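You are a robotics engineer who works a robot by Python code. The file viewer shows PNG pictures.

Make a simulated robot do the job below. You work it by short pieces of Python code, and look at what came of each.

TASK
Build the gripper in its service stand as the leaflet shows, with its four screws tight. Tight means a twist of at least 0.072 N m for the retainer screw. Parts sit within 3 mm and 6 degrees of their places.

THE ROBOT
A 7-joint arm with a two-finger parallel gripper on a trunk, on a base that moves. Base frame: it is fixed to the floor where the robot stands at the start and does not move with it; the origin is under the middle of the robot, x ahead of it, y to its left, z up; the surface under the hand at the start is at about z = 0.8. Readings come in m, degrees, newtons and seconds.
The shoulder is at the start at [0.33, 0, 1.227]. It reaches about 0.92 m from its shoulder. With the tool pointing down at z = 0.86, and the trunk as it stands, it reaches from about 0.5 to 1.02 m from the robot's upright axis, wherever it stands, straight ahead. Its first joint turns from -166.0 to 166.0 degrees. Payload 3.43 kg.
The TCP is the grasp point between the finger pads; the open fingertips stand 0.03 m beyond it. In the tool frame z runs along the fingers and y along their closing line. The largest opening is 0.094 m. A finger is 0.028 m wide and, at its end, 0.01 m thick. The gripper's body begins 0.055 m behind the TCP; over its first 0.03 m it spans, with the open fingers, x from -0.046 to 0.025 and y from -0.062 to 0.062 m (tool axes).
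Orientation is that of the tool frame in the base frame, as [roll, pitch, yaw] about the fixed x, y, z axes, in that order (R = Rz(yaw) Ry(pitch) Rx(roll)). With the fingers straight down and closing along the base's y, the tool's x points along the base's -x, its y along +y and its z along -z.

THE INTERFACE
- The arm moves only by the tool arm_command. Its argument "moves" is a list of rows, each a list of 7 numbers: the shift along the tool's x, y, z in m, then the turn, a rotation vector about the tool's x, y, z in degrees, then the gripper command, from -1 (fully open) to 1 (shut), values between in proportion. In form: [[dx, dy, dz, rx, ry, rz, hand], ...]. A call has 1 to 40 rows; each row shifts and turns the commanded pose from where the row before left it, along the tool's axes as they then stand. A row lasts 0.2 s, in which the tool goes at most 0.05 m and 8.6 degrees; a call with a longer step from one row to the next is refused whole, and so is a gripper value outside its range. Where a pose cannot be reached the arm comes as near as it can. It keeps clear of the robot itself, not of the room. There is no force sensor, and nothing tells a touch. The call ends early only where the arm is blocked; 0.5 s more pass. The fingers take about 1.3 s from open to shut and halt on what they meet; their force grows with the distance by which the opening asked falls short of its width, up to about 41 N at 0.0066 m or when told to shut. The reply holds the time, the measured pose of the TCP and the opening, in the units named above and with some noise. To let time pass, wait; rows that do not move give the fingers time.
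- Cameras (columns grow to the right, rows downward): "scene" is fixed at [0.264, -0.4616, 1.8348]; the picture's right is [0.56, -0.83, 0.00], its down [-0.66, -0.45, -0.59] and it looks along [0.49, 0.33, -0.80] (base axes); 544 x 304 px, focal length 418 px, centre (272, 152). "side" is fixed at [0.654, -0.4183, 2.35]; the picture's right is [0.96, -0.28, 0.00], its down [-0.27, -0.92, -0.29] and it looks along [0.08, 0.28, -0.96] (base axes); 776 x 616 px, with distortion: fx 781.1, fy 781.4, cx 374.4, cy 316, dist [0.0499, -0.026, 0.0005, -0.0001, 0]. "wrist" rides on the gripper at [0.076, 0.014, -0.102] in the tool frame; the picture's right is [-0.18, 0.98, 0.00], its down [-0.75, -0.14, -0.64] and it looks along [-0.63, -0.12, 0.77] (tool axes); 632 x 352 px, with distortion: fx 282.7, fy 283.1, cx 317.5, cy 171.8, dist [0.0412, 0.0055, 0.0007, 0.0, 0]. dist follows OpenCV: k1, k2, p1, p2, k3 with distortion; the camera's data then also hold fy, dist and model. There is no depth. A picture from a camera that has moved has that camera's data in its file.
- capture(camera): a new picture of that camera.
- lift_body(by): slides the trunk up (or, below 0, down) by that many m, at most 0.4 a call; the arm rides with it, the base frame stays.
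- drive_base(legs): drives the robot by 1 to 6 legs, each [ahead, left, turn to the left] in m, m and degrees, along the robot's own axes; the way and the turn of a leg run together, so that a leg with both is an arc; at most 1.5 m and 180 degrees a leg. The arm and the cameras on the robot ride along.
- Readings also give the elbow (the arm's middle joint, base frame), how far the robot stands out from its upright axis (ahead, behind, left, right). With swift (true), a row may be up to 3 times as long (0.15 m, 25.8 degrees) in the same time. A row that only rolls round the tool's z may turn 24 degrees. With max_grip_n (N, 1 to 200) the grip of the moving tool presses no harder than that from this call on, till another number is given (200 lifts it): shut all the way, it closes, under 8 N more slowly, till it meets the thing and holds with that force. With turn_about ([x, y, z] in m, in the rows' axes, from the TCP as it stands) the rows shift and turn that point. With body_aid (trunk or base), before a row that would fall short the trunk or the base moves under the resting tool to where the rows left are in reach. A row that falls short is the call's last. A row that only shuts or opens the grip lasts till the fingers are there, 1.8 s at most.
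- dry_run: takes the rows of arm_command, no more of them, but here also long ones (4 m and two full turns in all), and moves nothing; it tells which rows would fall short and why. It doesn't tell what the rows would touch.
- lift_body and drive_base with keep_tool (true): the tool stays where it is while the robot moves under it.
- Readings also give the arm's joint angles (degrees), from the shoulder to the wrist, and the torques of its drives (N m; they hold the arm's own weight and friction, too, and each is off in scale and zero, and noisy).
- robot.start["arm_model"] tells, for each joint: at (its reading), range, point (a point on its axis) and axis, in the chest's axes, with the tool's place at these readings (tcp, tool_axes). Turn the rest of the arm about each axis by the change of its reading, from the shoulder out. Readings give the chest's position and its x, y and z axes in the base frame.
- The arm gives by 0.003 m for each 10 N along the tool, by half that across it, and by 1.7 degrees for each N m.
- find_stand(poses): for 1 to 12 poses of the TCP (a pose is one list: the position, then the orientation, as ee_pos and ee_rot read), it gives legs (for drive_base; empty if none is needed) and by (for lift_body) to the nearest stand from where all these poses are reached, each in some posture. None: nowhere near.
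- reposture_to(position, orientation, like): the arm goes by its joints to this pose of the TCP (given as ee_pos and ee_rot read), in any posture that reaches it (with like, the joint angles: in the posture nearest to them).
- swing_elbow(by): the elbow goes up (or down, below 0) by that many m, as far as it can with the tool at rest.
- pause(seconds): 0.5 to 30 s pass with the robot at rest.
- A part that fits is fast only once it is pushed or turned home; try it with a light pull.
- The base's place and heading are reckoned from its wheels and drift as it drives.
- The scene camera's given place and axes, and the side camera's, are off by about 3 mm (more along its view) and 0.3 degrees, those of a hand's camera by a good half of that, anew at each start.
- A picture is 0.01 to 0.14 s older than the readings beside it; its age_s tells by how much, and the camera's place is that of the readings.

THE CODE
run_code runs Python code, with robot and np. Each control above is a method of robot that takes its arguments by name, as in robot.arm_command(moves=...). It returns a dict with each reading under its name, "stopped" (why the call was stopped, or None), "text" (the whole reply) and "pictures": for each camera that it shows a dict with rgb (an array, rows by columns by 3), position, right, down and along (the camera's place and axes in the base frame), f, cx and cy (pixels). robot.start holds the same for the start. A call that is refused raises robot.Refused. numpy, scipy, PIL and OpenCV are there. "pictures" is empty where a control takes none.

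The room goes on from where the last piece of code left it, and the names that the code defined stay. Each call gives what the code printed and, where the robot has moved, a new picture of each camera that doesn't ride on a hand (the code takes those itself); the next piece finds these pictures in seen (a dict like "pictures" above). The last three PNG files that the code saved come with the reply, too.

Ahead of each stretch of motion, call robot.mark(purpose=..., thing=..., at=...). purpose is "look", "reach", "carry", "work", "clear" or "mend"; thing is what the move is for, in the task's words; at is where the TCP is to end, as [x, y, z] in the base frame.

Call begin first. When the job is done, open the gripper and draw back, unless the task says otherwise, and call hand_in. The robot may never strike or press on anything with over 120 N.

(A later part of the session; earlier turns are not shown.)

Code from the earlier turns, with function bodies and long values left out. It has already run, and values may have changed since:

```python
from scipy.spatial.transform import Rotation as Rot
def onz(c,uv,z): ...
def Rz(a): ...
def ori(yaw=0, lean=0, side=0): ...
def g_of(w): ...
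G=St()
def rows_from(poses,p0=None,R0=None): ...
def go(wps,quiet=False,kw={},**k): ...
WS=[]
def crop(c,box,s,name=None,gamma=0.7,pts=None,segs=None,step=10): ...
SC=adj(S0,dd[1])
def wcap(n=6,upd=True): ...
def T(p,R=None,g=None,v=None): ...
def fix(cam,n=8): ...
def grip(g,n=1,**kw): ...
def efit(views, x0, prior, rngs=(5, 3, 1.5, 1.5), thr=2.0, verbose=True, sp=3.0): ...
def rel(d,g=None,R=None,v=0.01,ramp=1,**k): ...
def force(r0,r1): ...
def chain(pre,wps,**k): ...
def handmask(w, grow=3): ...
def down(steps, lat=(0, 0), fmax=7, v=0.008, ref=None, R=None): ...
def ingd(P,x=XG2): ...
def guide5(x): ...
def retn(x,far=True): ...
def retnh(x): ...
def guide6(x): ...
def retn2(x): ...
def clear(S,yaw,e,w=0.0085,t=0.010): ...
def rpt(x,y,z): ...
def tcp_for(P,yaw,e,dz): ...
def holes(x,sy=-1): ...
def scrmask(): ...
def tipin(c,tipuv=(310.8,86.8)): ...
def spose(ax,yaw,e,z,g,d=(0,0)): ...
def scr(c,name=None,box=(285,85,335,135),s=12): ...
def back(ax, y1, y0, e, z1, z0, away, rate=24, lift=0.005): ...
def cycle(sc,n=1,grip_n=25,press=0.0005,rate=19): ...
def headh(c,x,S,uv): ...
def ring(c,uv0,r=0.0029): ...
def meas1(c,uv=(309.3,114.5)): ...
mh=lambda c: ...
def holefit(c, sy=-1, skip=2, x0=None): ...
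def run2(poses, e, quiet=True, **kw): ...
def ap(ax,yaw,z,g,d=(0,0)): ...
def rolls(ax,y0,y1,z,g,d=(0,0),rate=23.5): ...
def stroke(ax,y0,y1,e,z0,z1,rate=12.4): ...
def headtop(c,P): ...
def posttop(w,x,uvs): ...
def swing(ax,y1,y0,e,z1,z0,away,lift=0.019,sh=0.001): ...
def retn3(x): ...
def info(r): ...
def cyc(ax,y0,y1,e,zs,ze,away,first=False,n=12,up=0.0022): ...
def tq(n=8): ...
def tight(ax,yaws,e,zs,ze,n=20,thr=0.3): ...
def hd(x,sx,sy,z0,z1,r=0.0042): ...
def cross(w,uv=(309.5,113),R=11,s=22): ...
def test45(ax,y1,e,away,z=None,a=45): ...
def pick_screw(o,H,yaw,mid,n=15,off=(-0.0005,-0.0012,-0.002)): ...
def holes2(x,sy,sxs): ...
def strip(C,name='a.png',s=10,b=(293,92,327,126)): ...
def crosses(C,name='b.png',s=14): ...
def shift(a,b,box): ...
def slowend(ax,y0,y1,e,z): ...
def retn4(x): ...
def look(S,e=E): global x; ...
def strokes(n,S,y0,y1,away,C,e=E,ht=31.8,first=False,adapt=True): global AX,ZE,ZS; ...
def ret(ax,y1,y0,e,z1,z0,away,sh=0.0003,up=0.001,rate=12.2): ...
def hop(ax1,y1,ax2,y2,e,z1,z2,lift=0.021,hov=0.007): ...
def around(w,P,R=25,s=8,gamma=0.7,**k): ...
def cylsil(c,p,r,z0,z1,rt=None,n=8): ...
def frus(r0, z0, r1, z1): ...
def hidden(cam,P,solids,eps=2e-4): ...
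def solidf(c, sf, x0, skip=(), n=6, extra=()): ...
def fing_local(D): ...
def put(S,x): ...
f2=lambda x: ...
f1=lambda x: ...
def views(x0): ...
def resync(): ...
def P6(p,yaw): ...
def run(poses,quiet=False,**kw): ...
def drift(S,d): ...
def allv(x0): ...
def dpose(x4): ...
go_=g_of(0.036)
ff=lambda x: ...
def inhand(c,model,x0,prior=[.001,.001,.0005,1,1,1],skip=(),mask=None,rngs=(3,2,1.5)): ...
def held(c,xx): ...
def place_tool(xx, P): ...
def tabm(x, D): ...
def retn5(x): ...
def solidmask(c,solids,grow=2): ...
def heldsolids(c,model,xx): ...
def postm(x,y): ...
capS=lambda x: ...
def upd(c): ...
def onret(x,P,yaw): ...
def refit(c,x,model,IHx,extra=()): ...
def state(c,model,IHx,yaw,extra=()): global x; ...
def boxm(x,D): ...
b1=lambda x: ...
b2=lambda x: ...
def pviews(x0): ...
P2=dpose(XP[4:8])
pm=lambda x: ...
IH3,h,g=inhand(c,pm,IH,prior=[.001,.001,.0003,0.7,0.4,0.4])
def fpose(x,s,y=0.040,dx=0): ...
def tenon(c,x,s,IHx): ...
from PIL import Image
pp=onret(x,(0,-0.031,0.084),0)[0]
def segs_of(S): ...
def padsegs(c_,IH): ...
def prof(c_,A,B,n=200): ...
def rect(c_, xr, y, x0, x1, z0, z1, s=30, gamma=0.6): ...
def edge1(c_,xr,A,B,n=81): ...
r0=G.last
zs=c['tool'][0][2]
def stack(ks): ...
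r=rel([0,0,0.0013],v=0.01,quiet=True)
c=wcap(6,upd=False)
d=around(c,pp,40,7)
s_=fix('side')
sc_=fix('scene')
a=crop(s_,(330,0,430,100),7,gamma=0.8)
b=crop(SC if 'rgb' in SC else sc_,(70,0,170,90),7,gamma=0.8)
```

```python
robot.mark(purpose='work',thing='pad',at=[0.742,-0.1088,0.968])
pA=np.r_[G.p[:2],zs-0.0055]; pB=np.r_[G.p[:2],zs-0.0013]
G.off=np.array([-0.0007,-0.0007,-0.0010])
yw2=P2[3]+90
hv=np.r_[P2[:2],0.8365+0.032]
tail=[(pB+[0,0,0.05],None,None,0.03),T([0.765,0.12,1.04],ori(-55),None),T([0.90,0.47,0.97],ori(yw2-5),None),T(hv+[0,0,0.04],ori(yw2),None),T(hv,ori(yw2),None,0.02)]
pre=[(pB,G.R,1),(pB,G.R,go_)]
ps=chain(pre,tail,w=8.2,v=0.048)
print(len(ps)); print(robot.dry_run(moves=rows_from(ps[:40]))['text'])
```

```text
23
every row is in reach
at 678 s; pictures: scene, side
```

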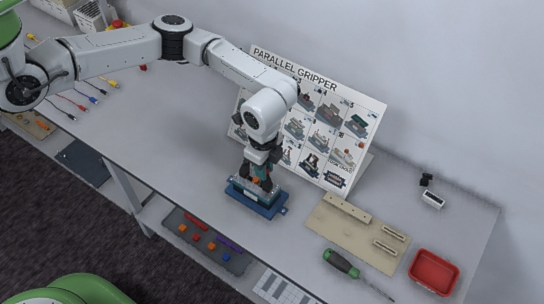

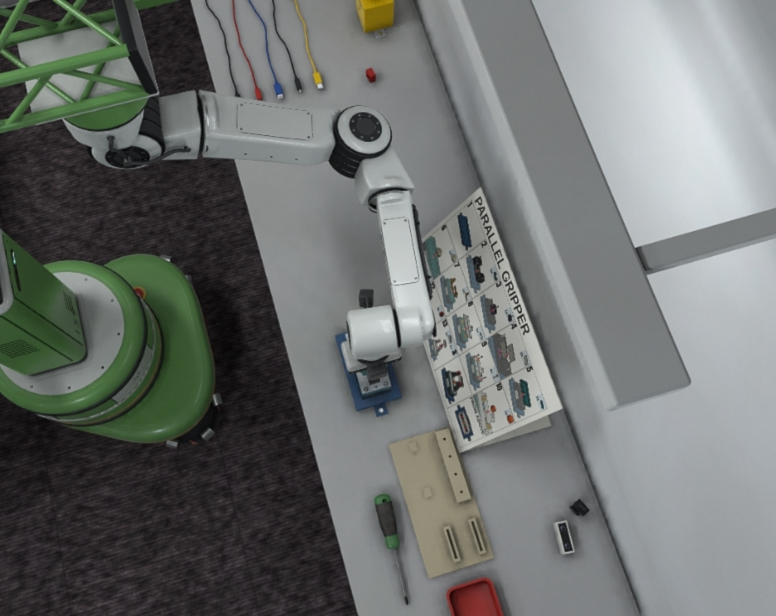

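```python
r=go([(pA,None,None,0.012)],ramp=1,quiet=True); print(force(r0,r))
robot.mark(purpose='clear',thing='pad',at=list(pB+[0,0,0.05]))
run(ps[:4],quiet=True)
robot.mark(purpose='reach',thing='pad',at=[P2[0],P2[1],0.8365])
r=run(ps[4:])
c=wcap(6)
x0=np.r_[P2[:3],P2[3],0,0]; g=solidf(c,pm,x0)
xp=efit([(c,g,handmask(c['width'],1))],x0,[.004,.004,.0003,5,.1,.1],rngs=(8,4,2,1.5),sp=1.5)
a=around(c,xp[:3]+[0,0,.012],35,9); b=around(c,xp[:3]+[0,0,.012],35,9,segs=g(xp)); Image.fromarray(np.hstack([a,b])).save('z.png')
```

```text
[-1.3  1.3 10.9]
t 684.6 pos [0.9382 0.5657 0.8644] err mm [-0.5  1.5 -3.1] rot err [-0.42 -0.12 -0.07] w 0.036 stop None
   q [-70.1, 68.1, 92.7, 69.0, -70.4, -79.8, -10.4] tq [0.73, 15.93, -7.84, 4.2, -0.79, -0.08, 0.09]
pic 177 tool [0.9379 0.5665 0.8634] cmd-true mm [ 0.8 -2.4  4.1] deg [0.32 0.16 0.1 ] ori [-0.09 -0.16  9.37]
fit [  0.9396   0.5663   0.8002 -78.1364   0.1086   0.0204] 
  sd [0.0001 0.     0.0002 0.3683 0.0959 0.0947] n [121] med [0.29]
at 685 s; pictures: scene, side, z.png
```

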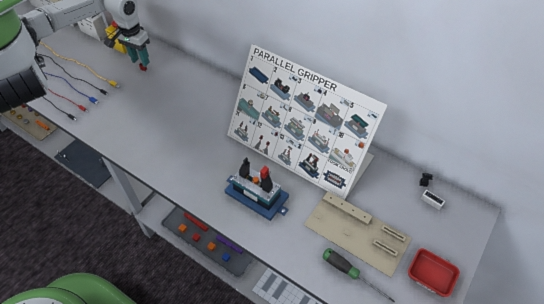

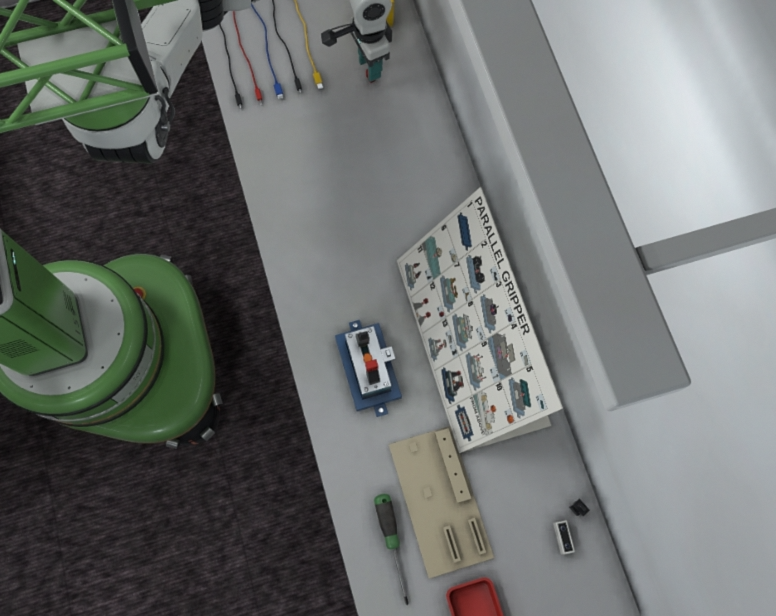

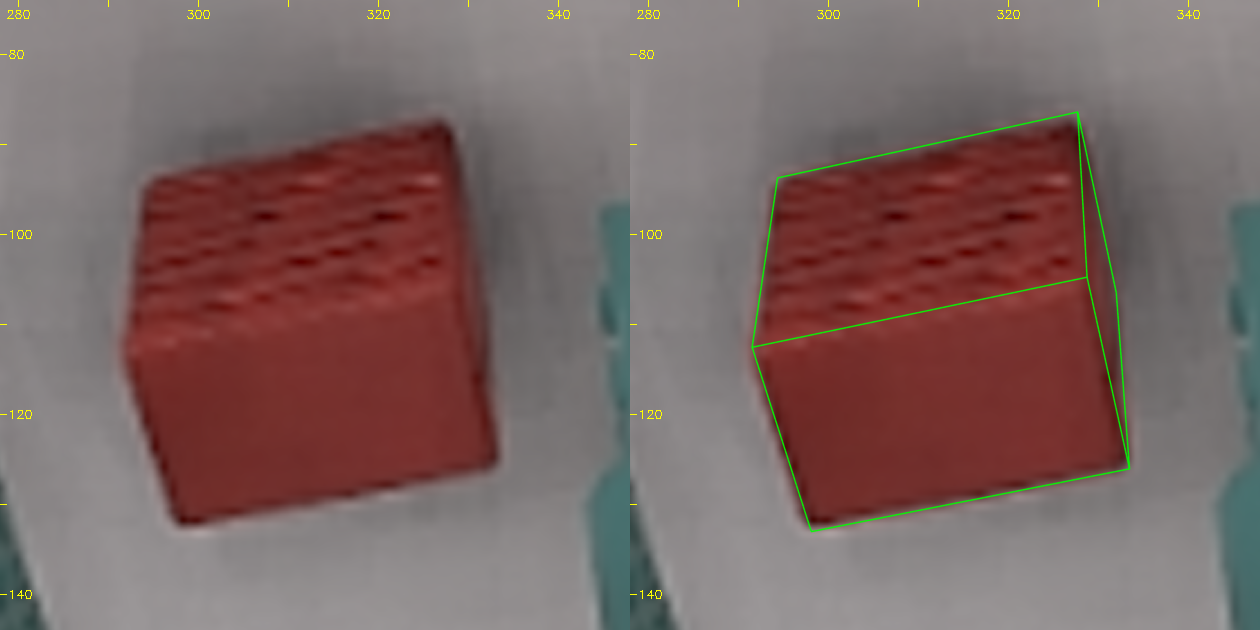

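```python
r=go([T([xp[0],xp[1],0.8365],ori(xp[3]+90),g_of(0.032),0.012)],ramp=1,quiet=True)
r=grip(1,max_grip_n=200)
c=wcap(8)
print(c['tool'][0]-xp[:3])
Q=c['tool'][1]@ori(-90).T; pin=Q.T@(xp[:3]-c['tool'][0]); print(pin)
IH4,h,g=inhand(c,pm,np.r_[0,pin[1],pin[2],0,0,0],prior=[.0003,.001,.0003,0.7,0.5,0.5])
a=around(h,IH4[:3]+[0,0,.012],35,9); b=around(h,IH4[:3]+[0,0,.012],35,9,segs=g(IH4)); Image.fromarray(np.hstack([a,b])).save('z.png')
```

```text
t 686.8 pos [0.9399 0.564  0.8364] err mm [-0.5  0.1 -4.2] rot err [-0.24 -0.04 -0.06] w 0.0213 stop None
   q [-68.9, 65.7, 92.7, 65.5, -68.6, -77.9, -11.4] tq [1.75, 16.36, -7.31, 4.28, -0.94, -0.35, 0.06]
pic 178 tool [0.939  0.5646 0.8368] cmd-true mm [ 1.4 -0.8  3.8] deg [0.2  0.04 0.1 ] ori [ 0.13  0.11 11.86]
[-0.0006 -0.0016  0.0365]
[ 0.0014 -0.001  -0.0365]
fit [ 0.     -0.0014 -0.0367 -0.0782  0.7911 -0.0325] 
  sd [0.0003 0.0002 0.0003 0.4802 0.2971 0.4785] n [39] med [0.31]
at 687 s; pictures: scene, side, z.png
```

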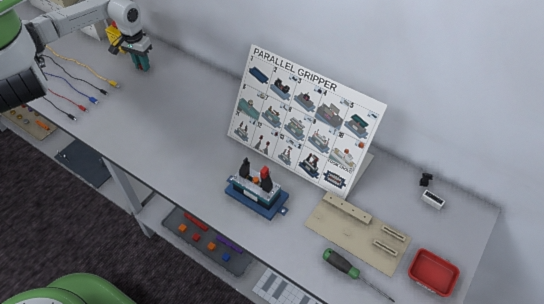

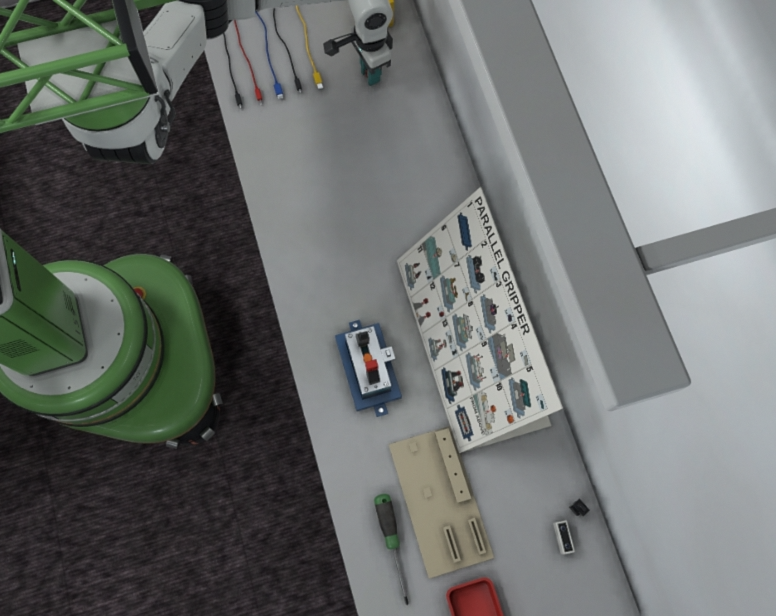

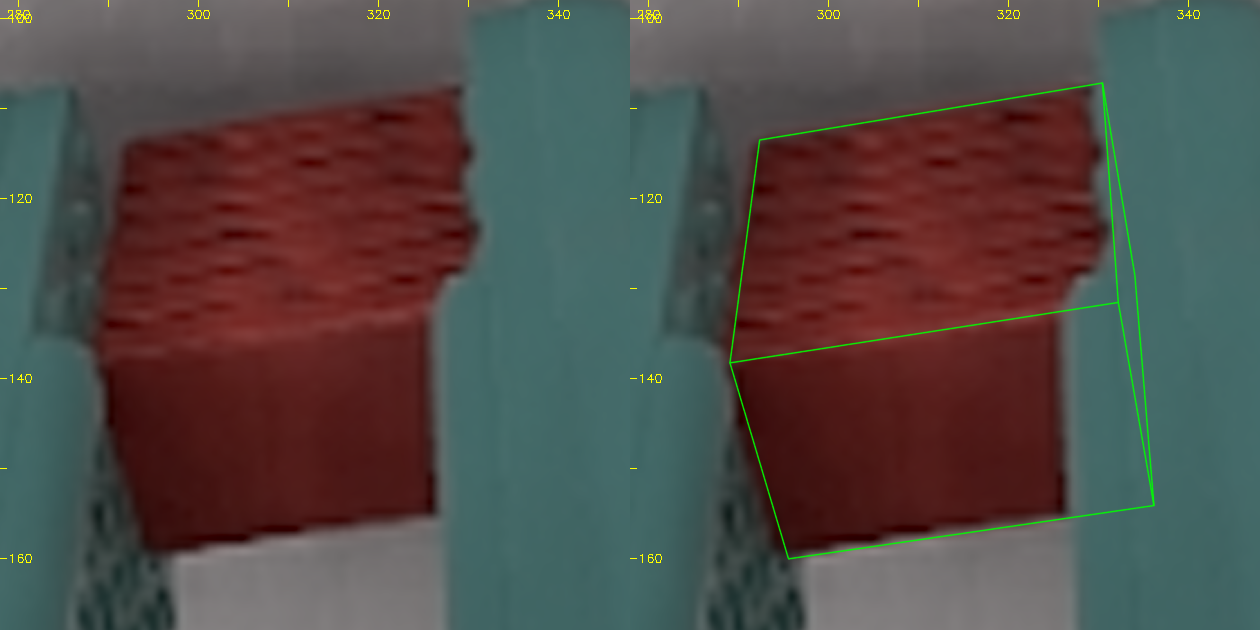

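```python
IH4=np.array([-0.0004,-0.0012,-0.0366,0,0,0])
x=np.array([0.7425,-0.0785,0.8688,-0.48])
tp,tR=place_tool(IH4,onret(x,(0,0.031,0.104),0))
robot.mark(purpose='carry',thing='pad',at=list(tp-[0,0,0.041]))
p0=G.p.copy(); G.off=np.array([-0.0007,-0.0007,-0.0005]); G.Roff=Rot.from_rotvec([0.22,0.1,0.15],degrees=True).as_matrix()
r=go([(p0+[0,0,0.05],None,None,0.03),T([0.88,0.44,0.99],ori(-15)),T([0.76,0.10,1.035],ori(-78)),T(tp+[0,0.01,0.018],tR),T(tp,tR,None,0.015)],w=8.2,v=0.048)
c=wcap(8)
state(c,pm,IH4,0)
t,xf,g=tenon(c,x,1,IH4)
a=around(c,t,40,8); b=around(c,t,40,8,segs=list(g(xf))+padsegs(c,IH4)); Image.fromarray(np.hstack([a,b])).save('z.png')
Image.fromarray(np.clip(c['rgb'],0,255).astype(np.uint8)).resize((1264,704),Image.LANCZOS).save('w.png')
```

```text
t 691.2 pos [ 0.7421 -0.0453  1.0078] err mm [-0.4  1.7 -1.1] rot err [-0.42 -0.3   0.13] w 0.0213 stop None
   q [-3.3, 76.8, 89.0, 104.1, -77.2, -93.9, -10.0] tq [0.51, 14.68, -9.42, 3.3, -0.88, -0.19, 0.16]
pic 179 tool [ 0.7429 -0.0452  1.0091] cmd-true mm [-0.4 -1.8 -0.2] deg [ 0.48  0.39 -0.19] ori [  0.03  -0.43 -90.14]
fit [ 0.7426 -0.0776  0.8694 -0.8118] 
  sd [0.0001 0.0001 0.0002 0.0677] n [217, 8] med [0.13, 0.8]
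held base in ret [ -0.351   31.0288 103.0753] [-0.2554 -0.2946  0.6706]
fit [ 0.7436 -0.0375  0.8706 -0.9873 -0.0431  0.2372] 
  sd [0.0001 0.0001 0.0002 0.2396 0.0779 0.0787] n [203] med [0.21]
tenon top in ret [ 0.7654 31.2013 82.0143] base [ 0.4582 40.1587  1.197 ]
at 691 s; pictures: scene, side, z.png, w.png
```

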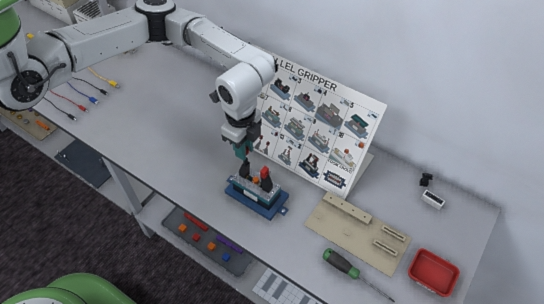

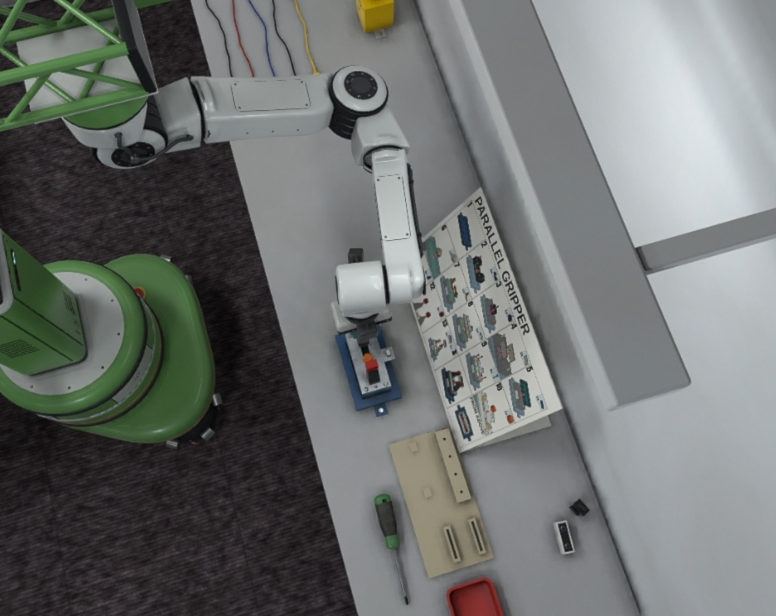

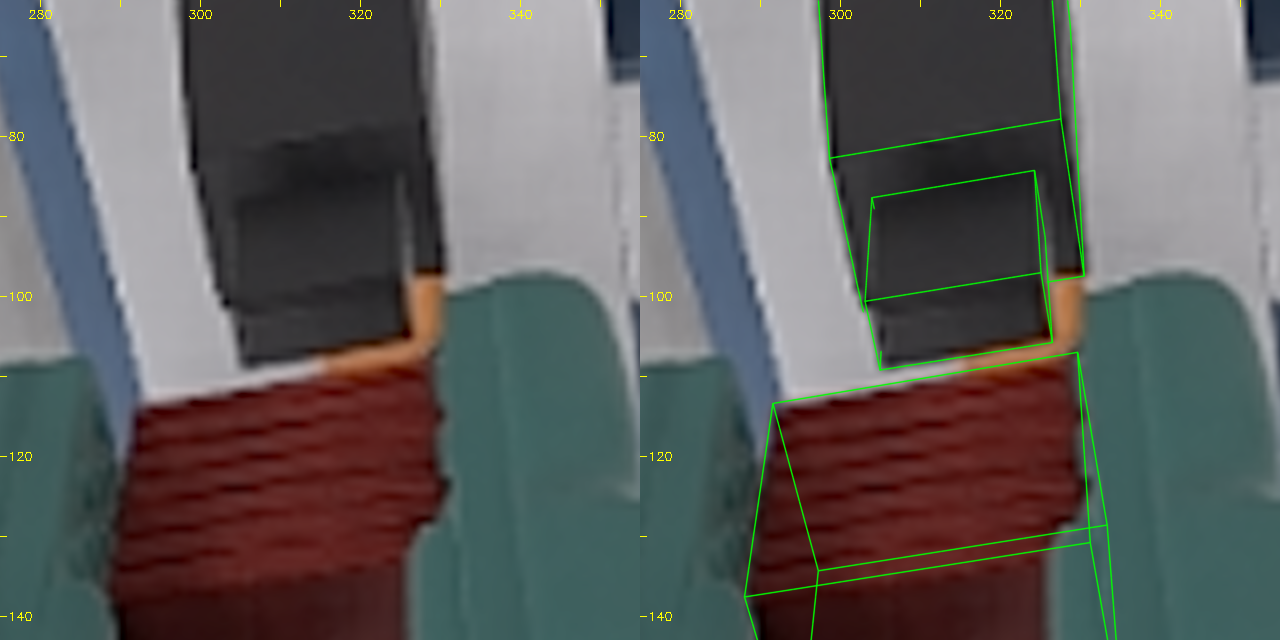

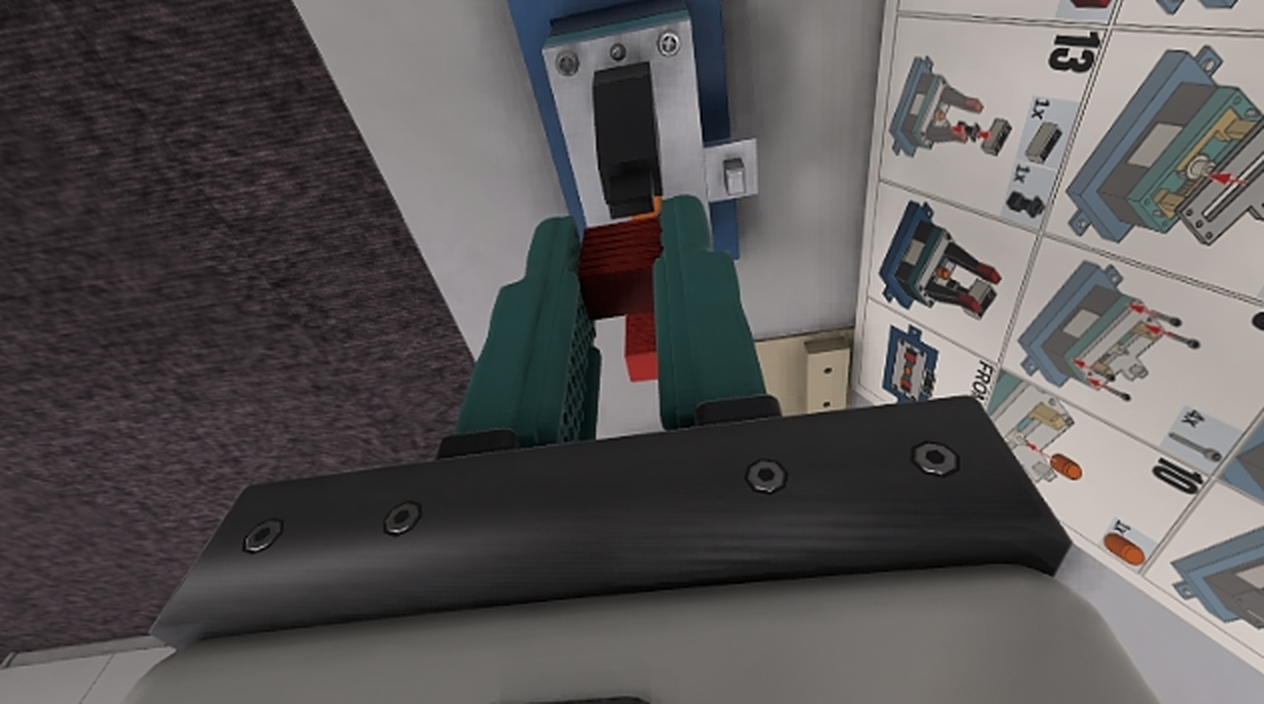

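```python
tp,tR=place_tool(IH4,(t+[0,0,0.0022],Rz(xf[3])))
r=go([T(tp,tR,None,0.012)],ramp=1,quiet=True)
c=wcap(8)
state(c,pm,IH4,0)
t2,xf2,g2=tenon(c,x,1,IH4)
hb=ingd(held(c,IH4)[0],x)*1000
for z in (0.9,1.6):
    print('pad',edge1(c,x,(hb[0]-12.5,hb[1]+6.9,hb[2]+z),(hb[0]-8.5,hb[1]+6.9,hb[2]+z)),edge1(c,x,(hb[0]+8.5,hb[1]+6.9,hb[2]+z),(hb[0]+12.5,hb[1]+6.9,hb[2]+z)))
a=rect(c,x,hb[1]+6.9,-14,14,72,100); b=rect(c,x,31.2+2.9,-14,14,56,84)
Image.fromarray(np.hstack([a,b])).save('z.png')
```

```text
pic 180 tool [ 0.7456 -0.0461  0.9899] cmd-true mm [-1.8 -0.9  0.1] deg [ 0.33  0.34 -0.07] ori [  0.07   0.15 -91.11]
fit [ 0.7428 -0.0779  0.8694 -0.8117] 
  sd [0.0001 0.0001 0.0002 0.0654] n [231, 1] med [0.15, 1.19]
held base in ret [ 1.9375 30.666  83.9529] [ 0.1449  0.0513 -0.2944]
fit [ 0.7439 -0.0377  0.8707 -0.9557 -0.0824  0.4148] 
  sd [0.0001 0.0001 0.0002 0.2185 0.0976 0.0903] n [165] med [0.22]
tenon top in ret [ 1.1241 31.3125 82.0957] base [ 0.5613 40.2149  1.2737]
pad (array([-10.23,  37.57,  84.85]), np.float64(11.2)) (array([12.17, 37.57, 84.85]), np.float64(4.8))
pad (array([-10.21,  37.57,  85.55]), np.float64(14.0)) (array([12.35, 37.57, 85.55]), np.float64(3.5))
at 692 s; pictures: scene, side, z.png
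```

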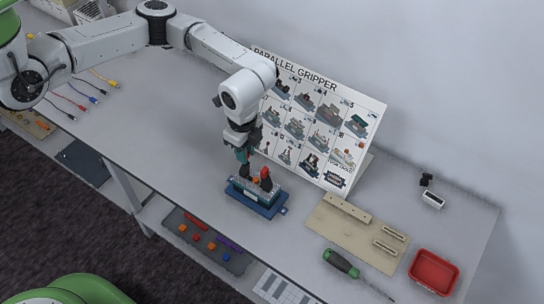

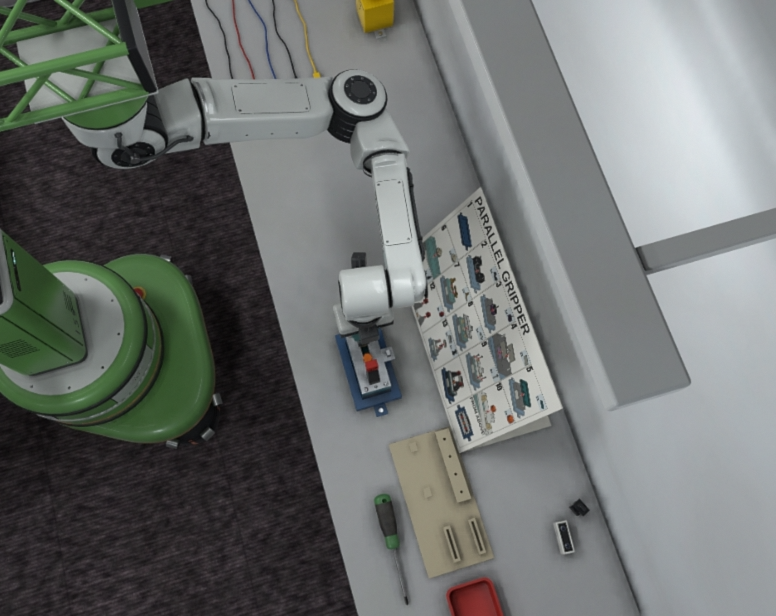

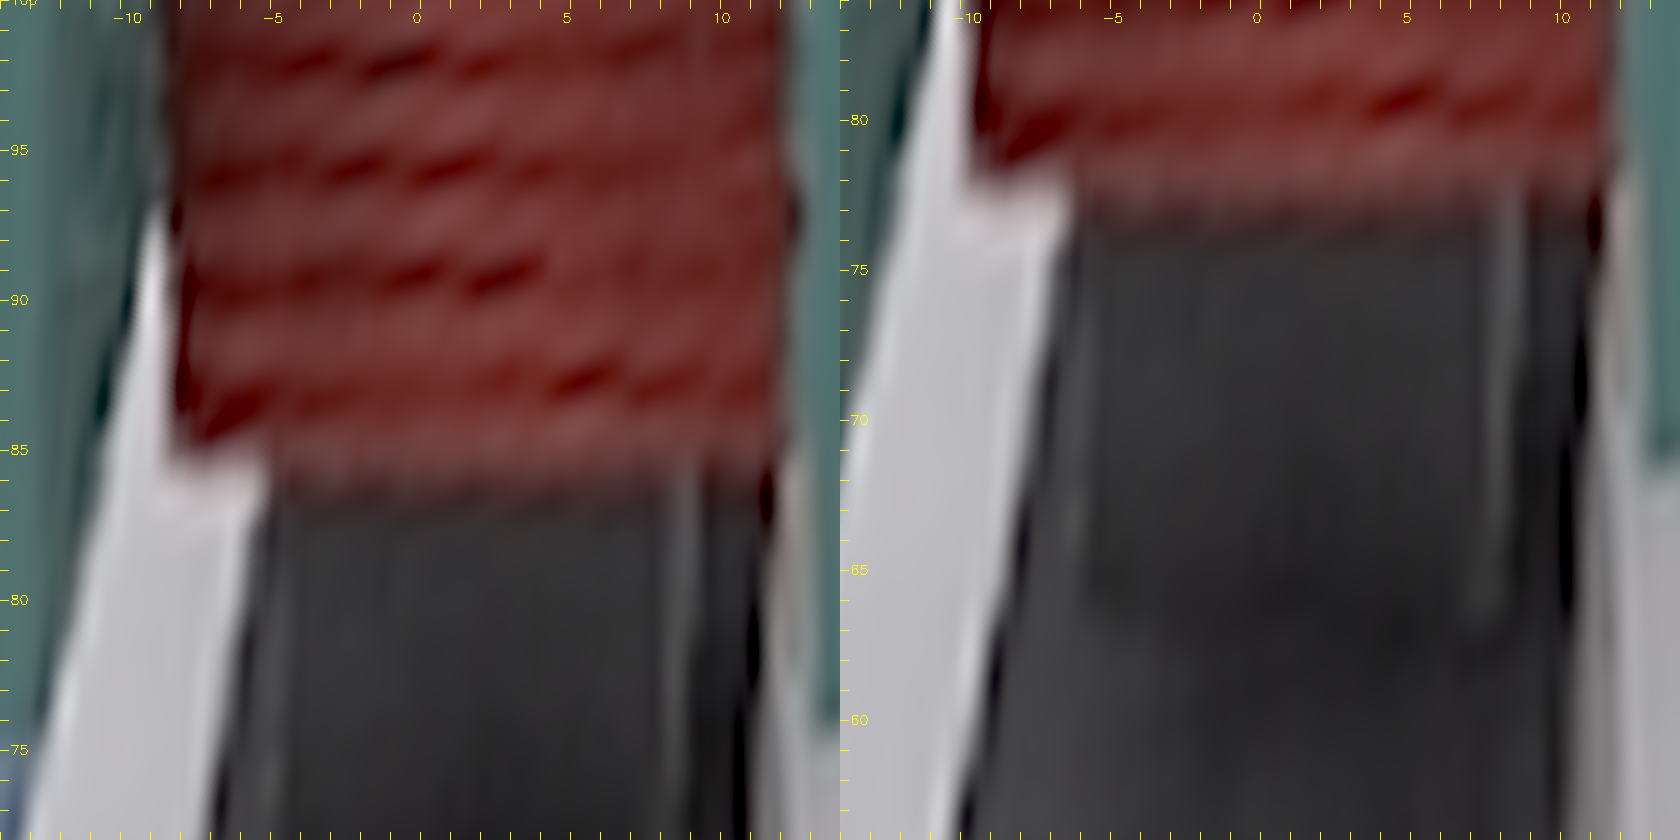

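```python
r0=G.last
F=down([0.0045],lat=(-0.0009,0.0006),fmax=4,v=0.003)
c=wcap(6,upd=False); state(c,pm,IH4,0); t2,xf2,g2=tenon(c,x,1,IH4)
```

```text
down 4.5 mm  F [-0.8  0.8  4.1] lag mm [-1.3  0.4  1. ] w 0.0213 None
pic 181 tool [ 0.7435 -0.0451  0.9871] cmd-true mm [-0.6 -1.3 -1.5] deg [0.47 0.32 0.02] ori [ -0.05   0.07 -91.2 ]
fit [ 0.7423 -0.0779  0.869  -0.8372] 
  sd [0.0001 0.0001 0.0002 0.0641] n [232, 1] med [0.14, 1.24]
held base in ret [ 0.3175 31.61   81.4801] [ 0.0122  0.0724 -0.3595]
fit [ 0.7434 -0.0377  0.8703 -1.0055 -0.1718  0.0782] 
  sd [0.0001 0.0001 0.0002 0.2318 0.0981 0.0869] n [160] med [0.22]
tenon top in ret [ 0.683  31.4456 82.1159] base [ 0.5985 40.2206  1.2782]
at 693 s; pictures: scene, side
```

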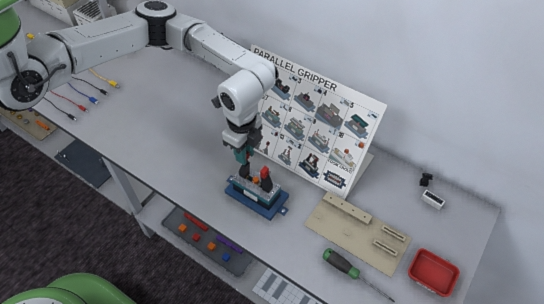

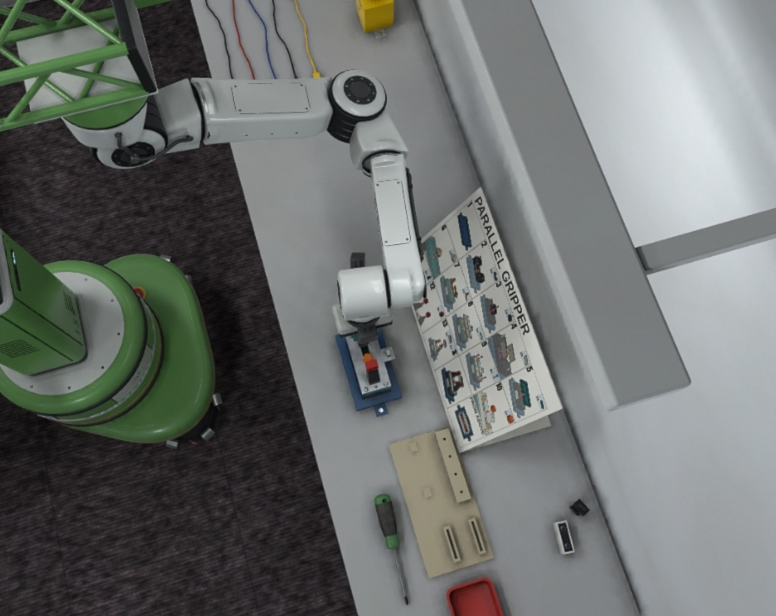

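```python
p0=G.p.copy()
r=go([(p0+[0.0005,-0.0004,0.0014],None,None,0.002),(p0+[0.0005,-0.0004,-0.0015],None,None,0.003)],ramp=1,quiet=True); print(force(r0,r))
c=wcap(6,upd=False); state(c,pm,IH4,0); t2,xf2,g2=tenon(c,x,1,IH4)
```

```text
[-2.2 -0.3  6.4]
pic 182 tool [ 0.7445 -0.0456  0.9855] cmd-true mm [-1.1 -1.2 -1.5] deg [0.53 0.14 0.05] ori [ -0.24   0.15 -91.23]
fit [ 0.7425 -0.078   0.868  -0.8135] 
  sd [0.0001 0.0001 0.0002 0.0636] n [231, 3] med [0.13, 0.84]
held base in ret [ 0.9479 31.1791 80.9121] [-0.0603  0.2482 -0.4133]
fit [ 0.7437 -0.0378  0.8693 -0.8522 -0.216   0.6693] 
  sd [0.0001 0.0001 0.0002 0.227  0.0998 0.0903] n [158] med [0.21]
tenon top in ret [ 1.5557 31.5406 82.1075] base [ 0.6172 40.2537  1.2684]
at 694 s; pictures: scene, side
```

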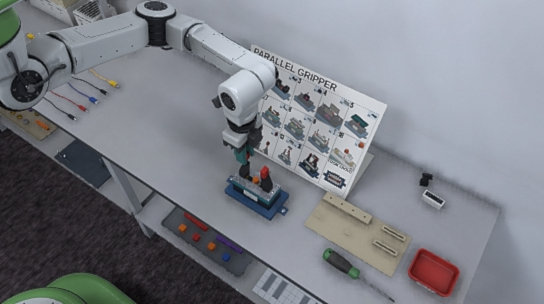

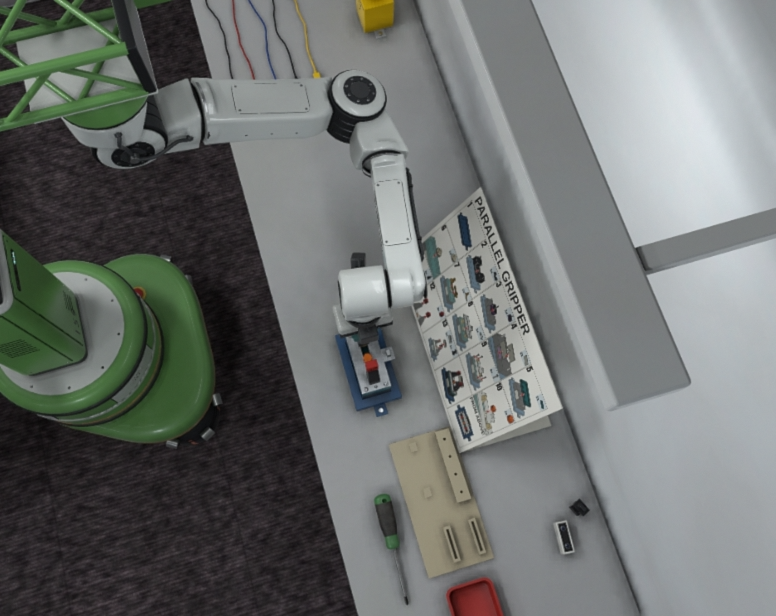

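```python
def relv(c_,xr,IH,ty):
    hb=ingd(held(c_,IH)[0],xr)*1000
    a=rect(c_,xr,hb[1]+6.9,-13,14,hb[2]-1,hb[2]+7,s=30); b=rect(c_,xr,ty+2.9,-13,14,58,74,s=30,gamma=0.45)
    return np.vstack([a,b])
xs={}
for k,IH in ((167,IH3),(168,IH3),(181,IH4),(182,IH4)):
    xs[k]=refit(WS[k],x,pm,IH,())
Image.fromarray(np.vstack([np.hstack([relv(WS[167],xs[167],IH3,-31),relv(WS[168],xs[168],IH3,-30.6)]),np.hstack([relv(WS[181],xs[181],IH4,31.4),relv(WS[182],xs[182],IH4,31.4)])])).save('z.png')
Image.fromarray(np.hstack([crop(WS[k],(280,80,345,165),8,gamma=0.5) for k in (180,181,182)])).save('p.png')
```

```text
fit [ 0.7425 -0.0785  0.8683 -0.3795] 
  sd [0.     0.0001 0.0002 0.0674] n [181, 55] med [0.15, 0.28]
fit [ 0.7428 -0.0787  0.8681 -0.4042] 
  sd [0.     0.0001 0.0002 0.0657] n [180, 55] med [0.13, 0.33]
fit [ 0.7422 -0.078   0.8687 -0.8717] 
  sd [0.0001 0.0001 0.0002 0.0634] n [234, 1] med [0.15, 1.18]
fit [ 0.7425 -0.078   0.8678 -0.8503] 
  sd [0.0001 0.0001 0.0002 0.0636] n [229, 4] med [0.14, 0.96]
at 694 s; pictures: z.png, p.png
```

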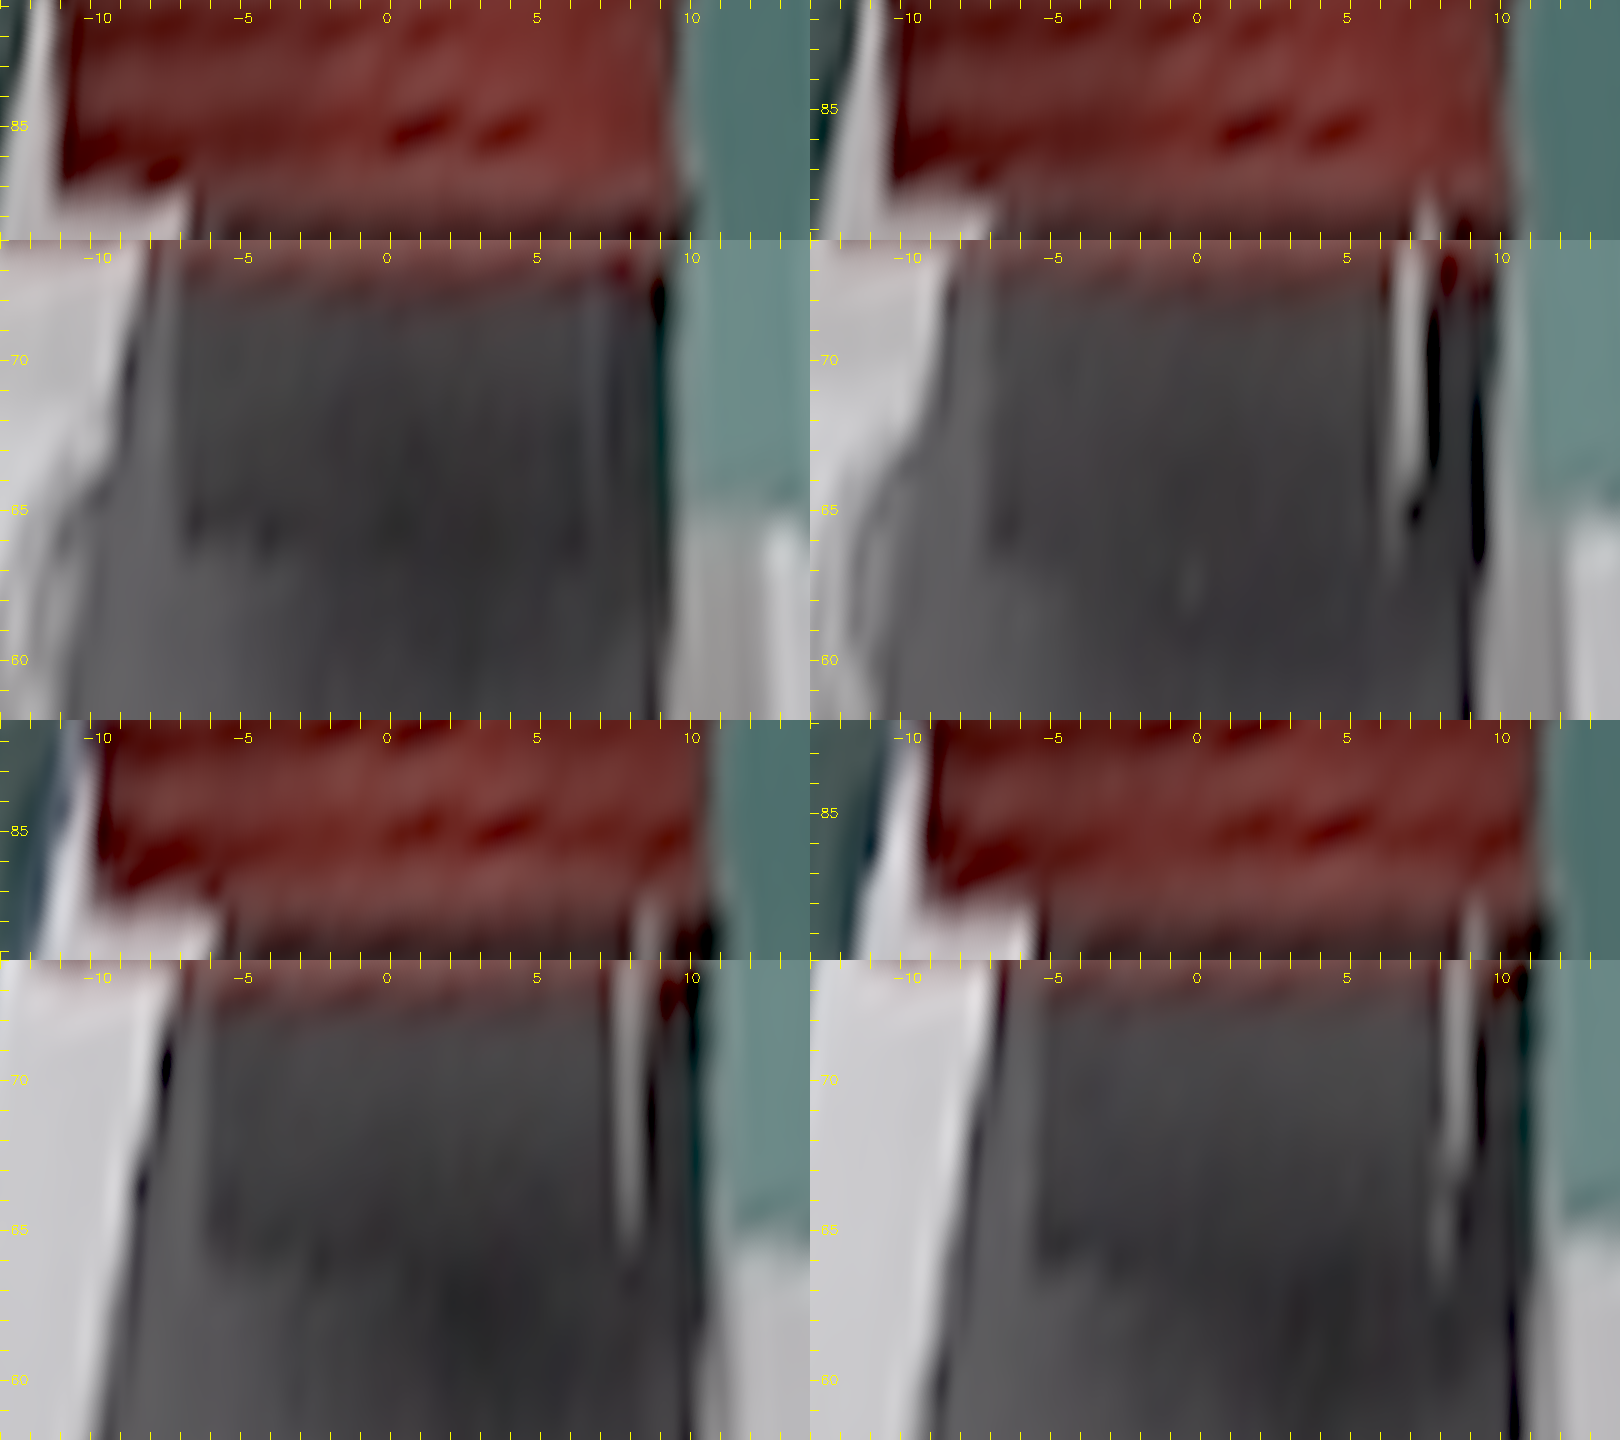

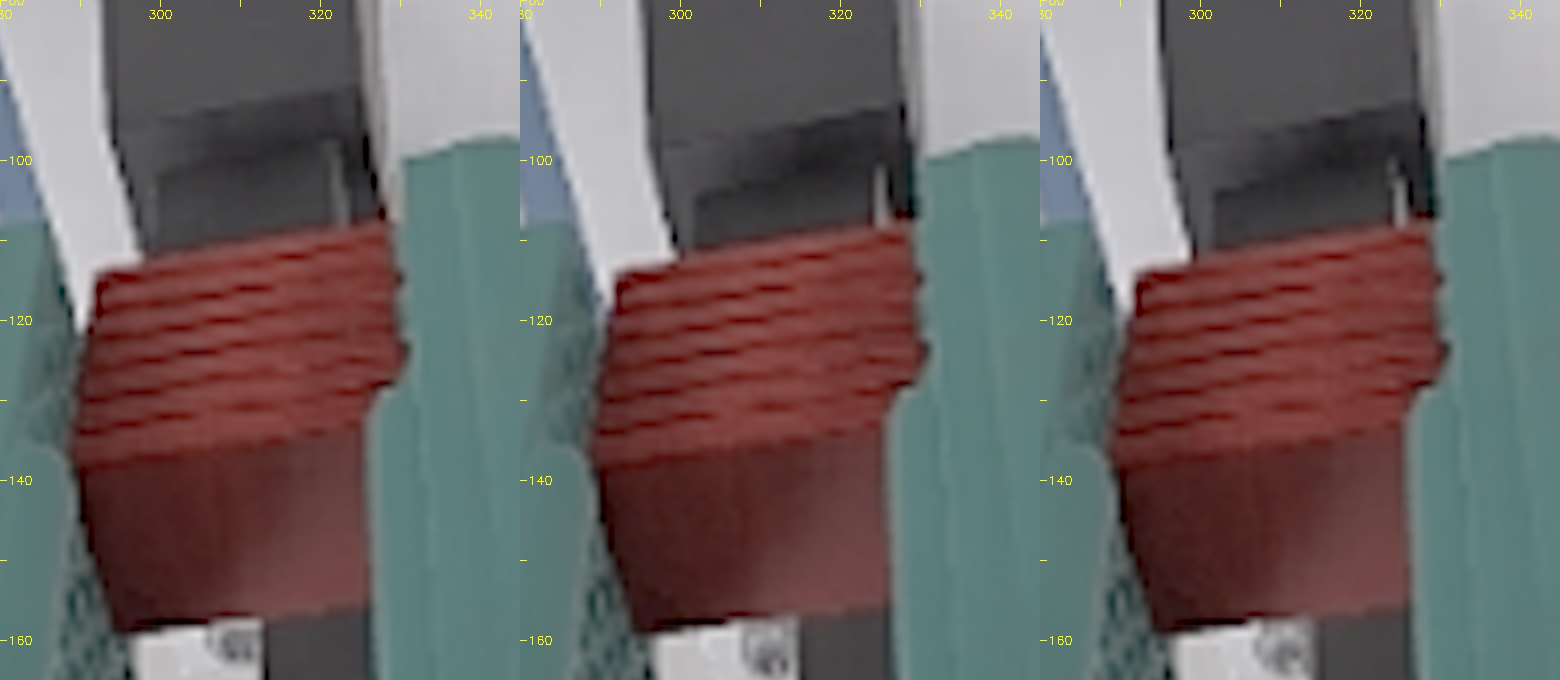

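```python
robot.mark(purpose='mend',thing='pad',at=[0.744,-0.0465,0.968])
p0=G.p.copy()
r=go([(p0+[0,0,0.0035],None,None,0.004),(p0+[0.0001,-0.0005,0.0042],None,None,0.002)],ramp=1,quiet=True,blend=0); print(force(r0,r))
c=wcap(8); state(c,pm,IH4,0); t2,xf2,g2=tenon(c,x,1,IH4)
Image.fromarray(relv(c,x,IH4,31.3)).save('z.png')
```

```text
[-0.3 -0.4 -2.2]
pic 183 tool [ 0.7442 -0.0453  0.9874] cmd-true mm [-0.7 -2.1  0.8] deg [ 0.32  0.36 -0.05] ori [  0.09   0.15 -91.13]
fit [ 0.7419 -0.0782  0.8686 -0.8342] 
  sd [0.     0.0001 0.0002 0.0606] n [235, 2] med [0.17, 1.3]
held base in ret [ 1.3134 31.8257 82.1921] [ 0.1535  0.0391 -0.293 ]
fit [ 0.7431 -0.0376  0.8699 -0.7812 -0.0657  0.4917] 
  sd [0.0001 0.0001 0.0002 0.2274 0.0992 0.0826] n [153] med [0.17]
tenon top in ret [ 1.2946 31.6006 82.0827] base [ 0.5928 40.5244  1.2642]
at 694 s; pictures: scene, side, z.png
```

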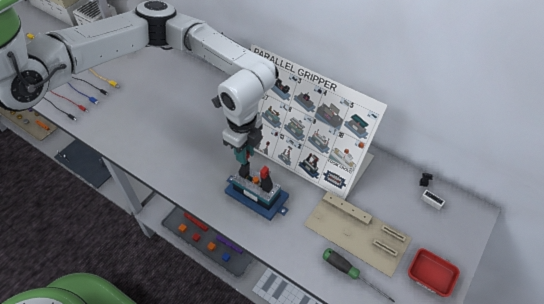

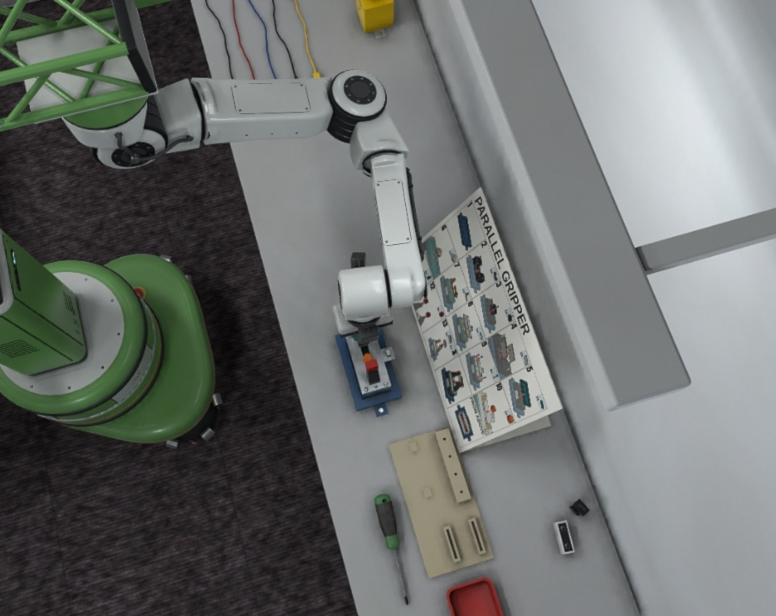

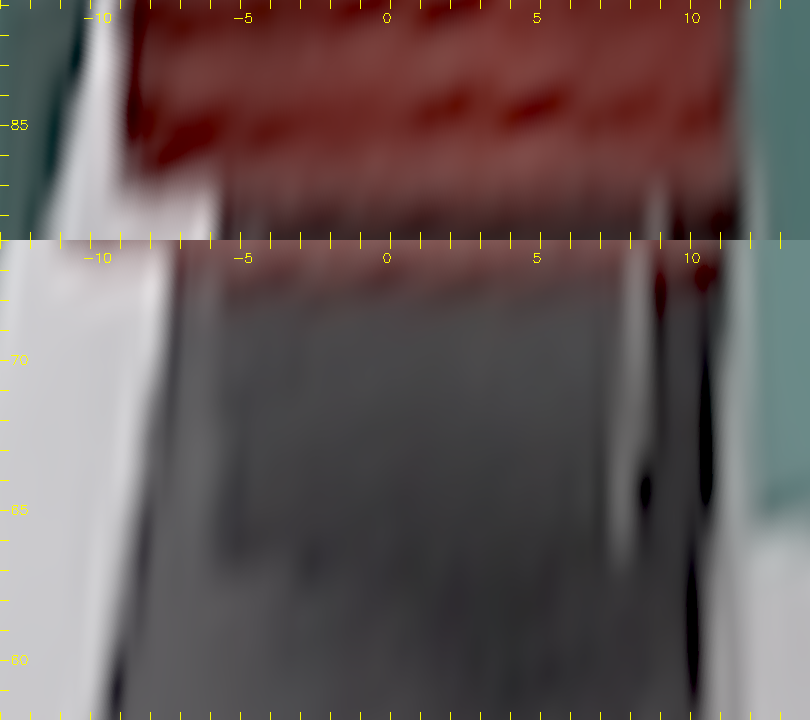

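```python
robot.mark(purpose='carry',thing='pad',at=[0.744,-0.0465,0.968])
r1=G.last
F=down([0.005],lat=(0.0,-0.0002),fmax=6,v=0.003,ref=r0)
c=wcap(6,upd=False); state(c,pm,IH4,0); t2,xf2,g2=tenon(c,x,1,IH4)
Image.fromarray(relv(c,x,IH4,31.3)).save('z.png')
```

```text
down 5.0 mm  F [-0.6 -0.4 -1.7] lag mm [-1.4  0.5 -2.8] w 0.0213 None
pic 184 tool [ 0.7443 -0.0454  0.9814] cmd-true mm [-0.8 -2.1  1.8] deg [0.27 0.38 0.01] ori [  0.15   0.18 -91.18]
fit [ 0.7426 -0.0776  0.8683 -0.8614] 
  sd [0.     0.0001 0.0002 0.0576] n [244, 0] med [0.14, nan]
held base in ret [ 0.8014 31.135  76.4654] [ 0.2074  0.0178 -0.3193]
fit [ 0.7438 -0.037   0.8696 -0.909  -0.0566  0.4371] 
  sd [0.0001 0.0001 0.0002 0.2291 0.0964 0.0902] n [148] med [0.18]
tenon top in ret [ 1.1945 31.6151 82.0963] base [ 0.5854 40.5529  1.2786]
at 695 s; pictures: scene, side, z.png
```

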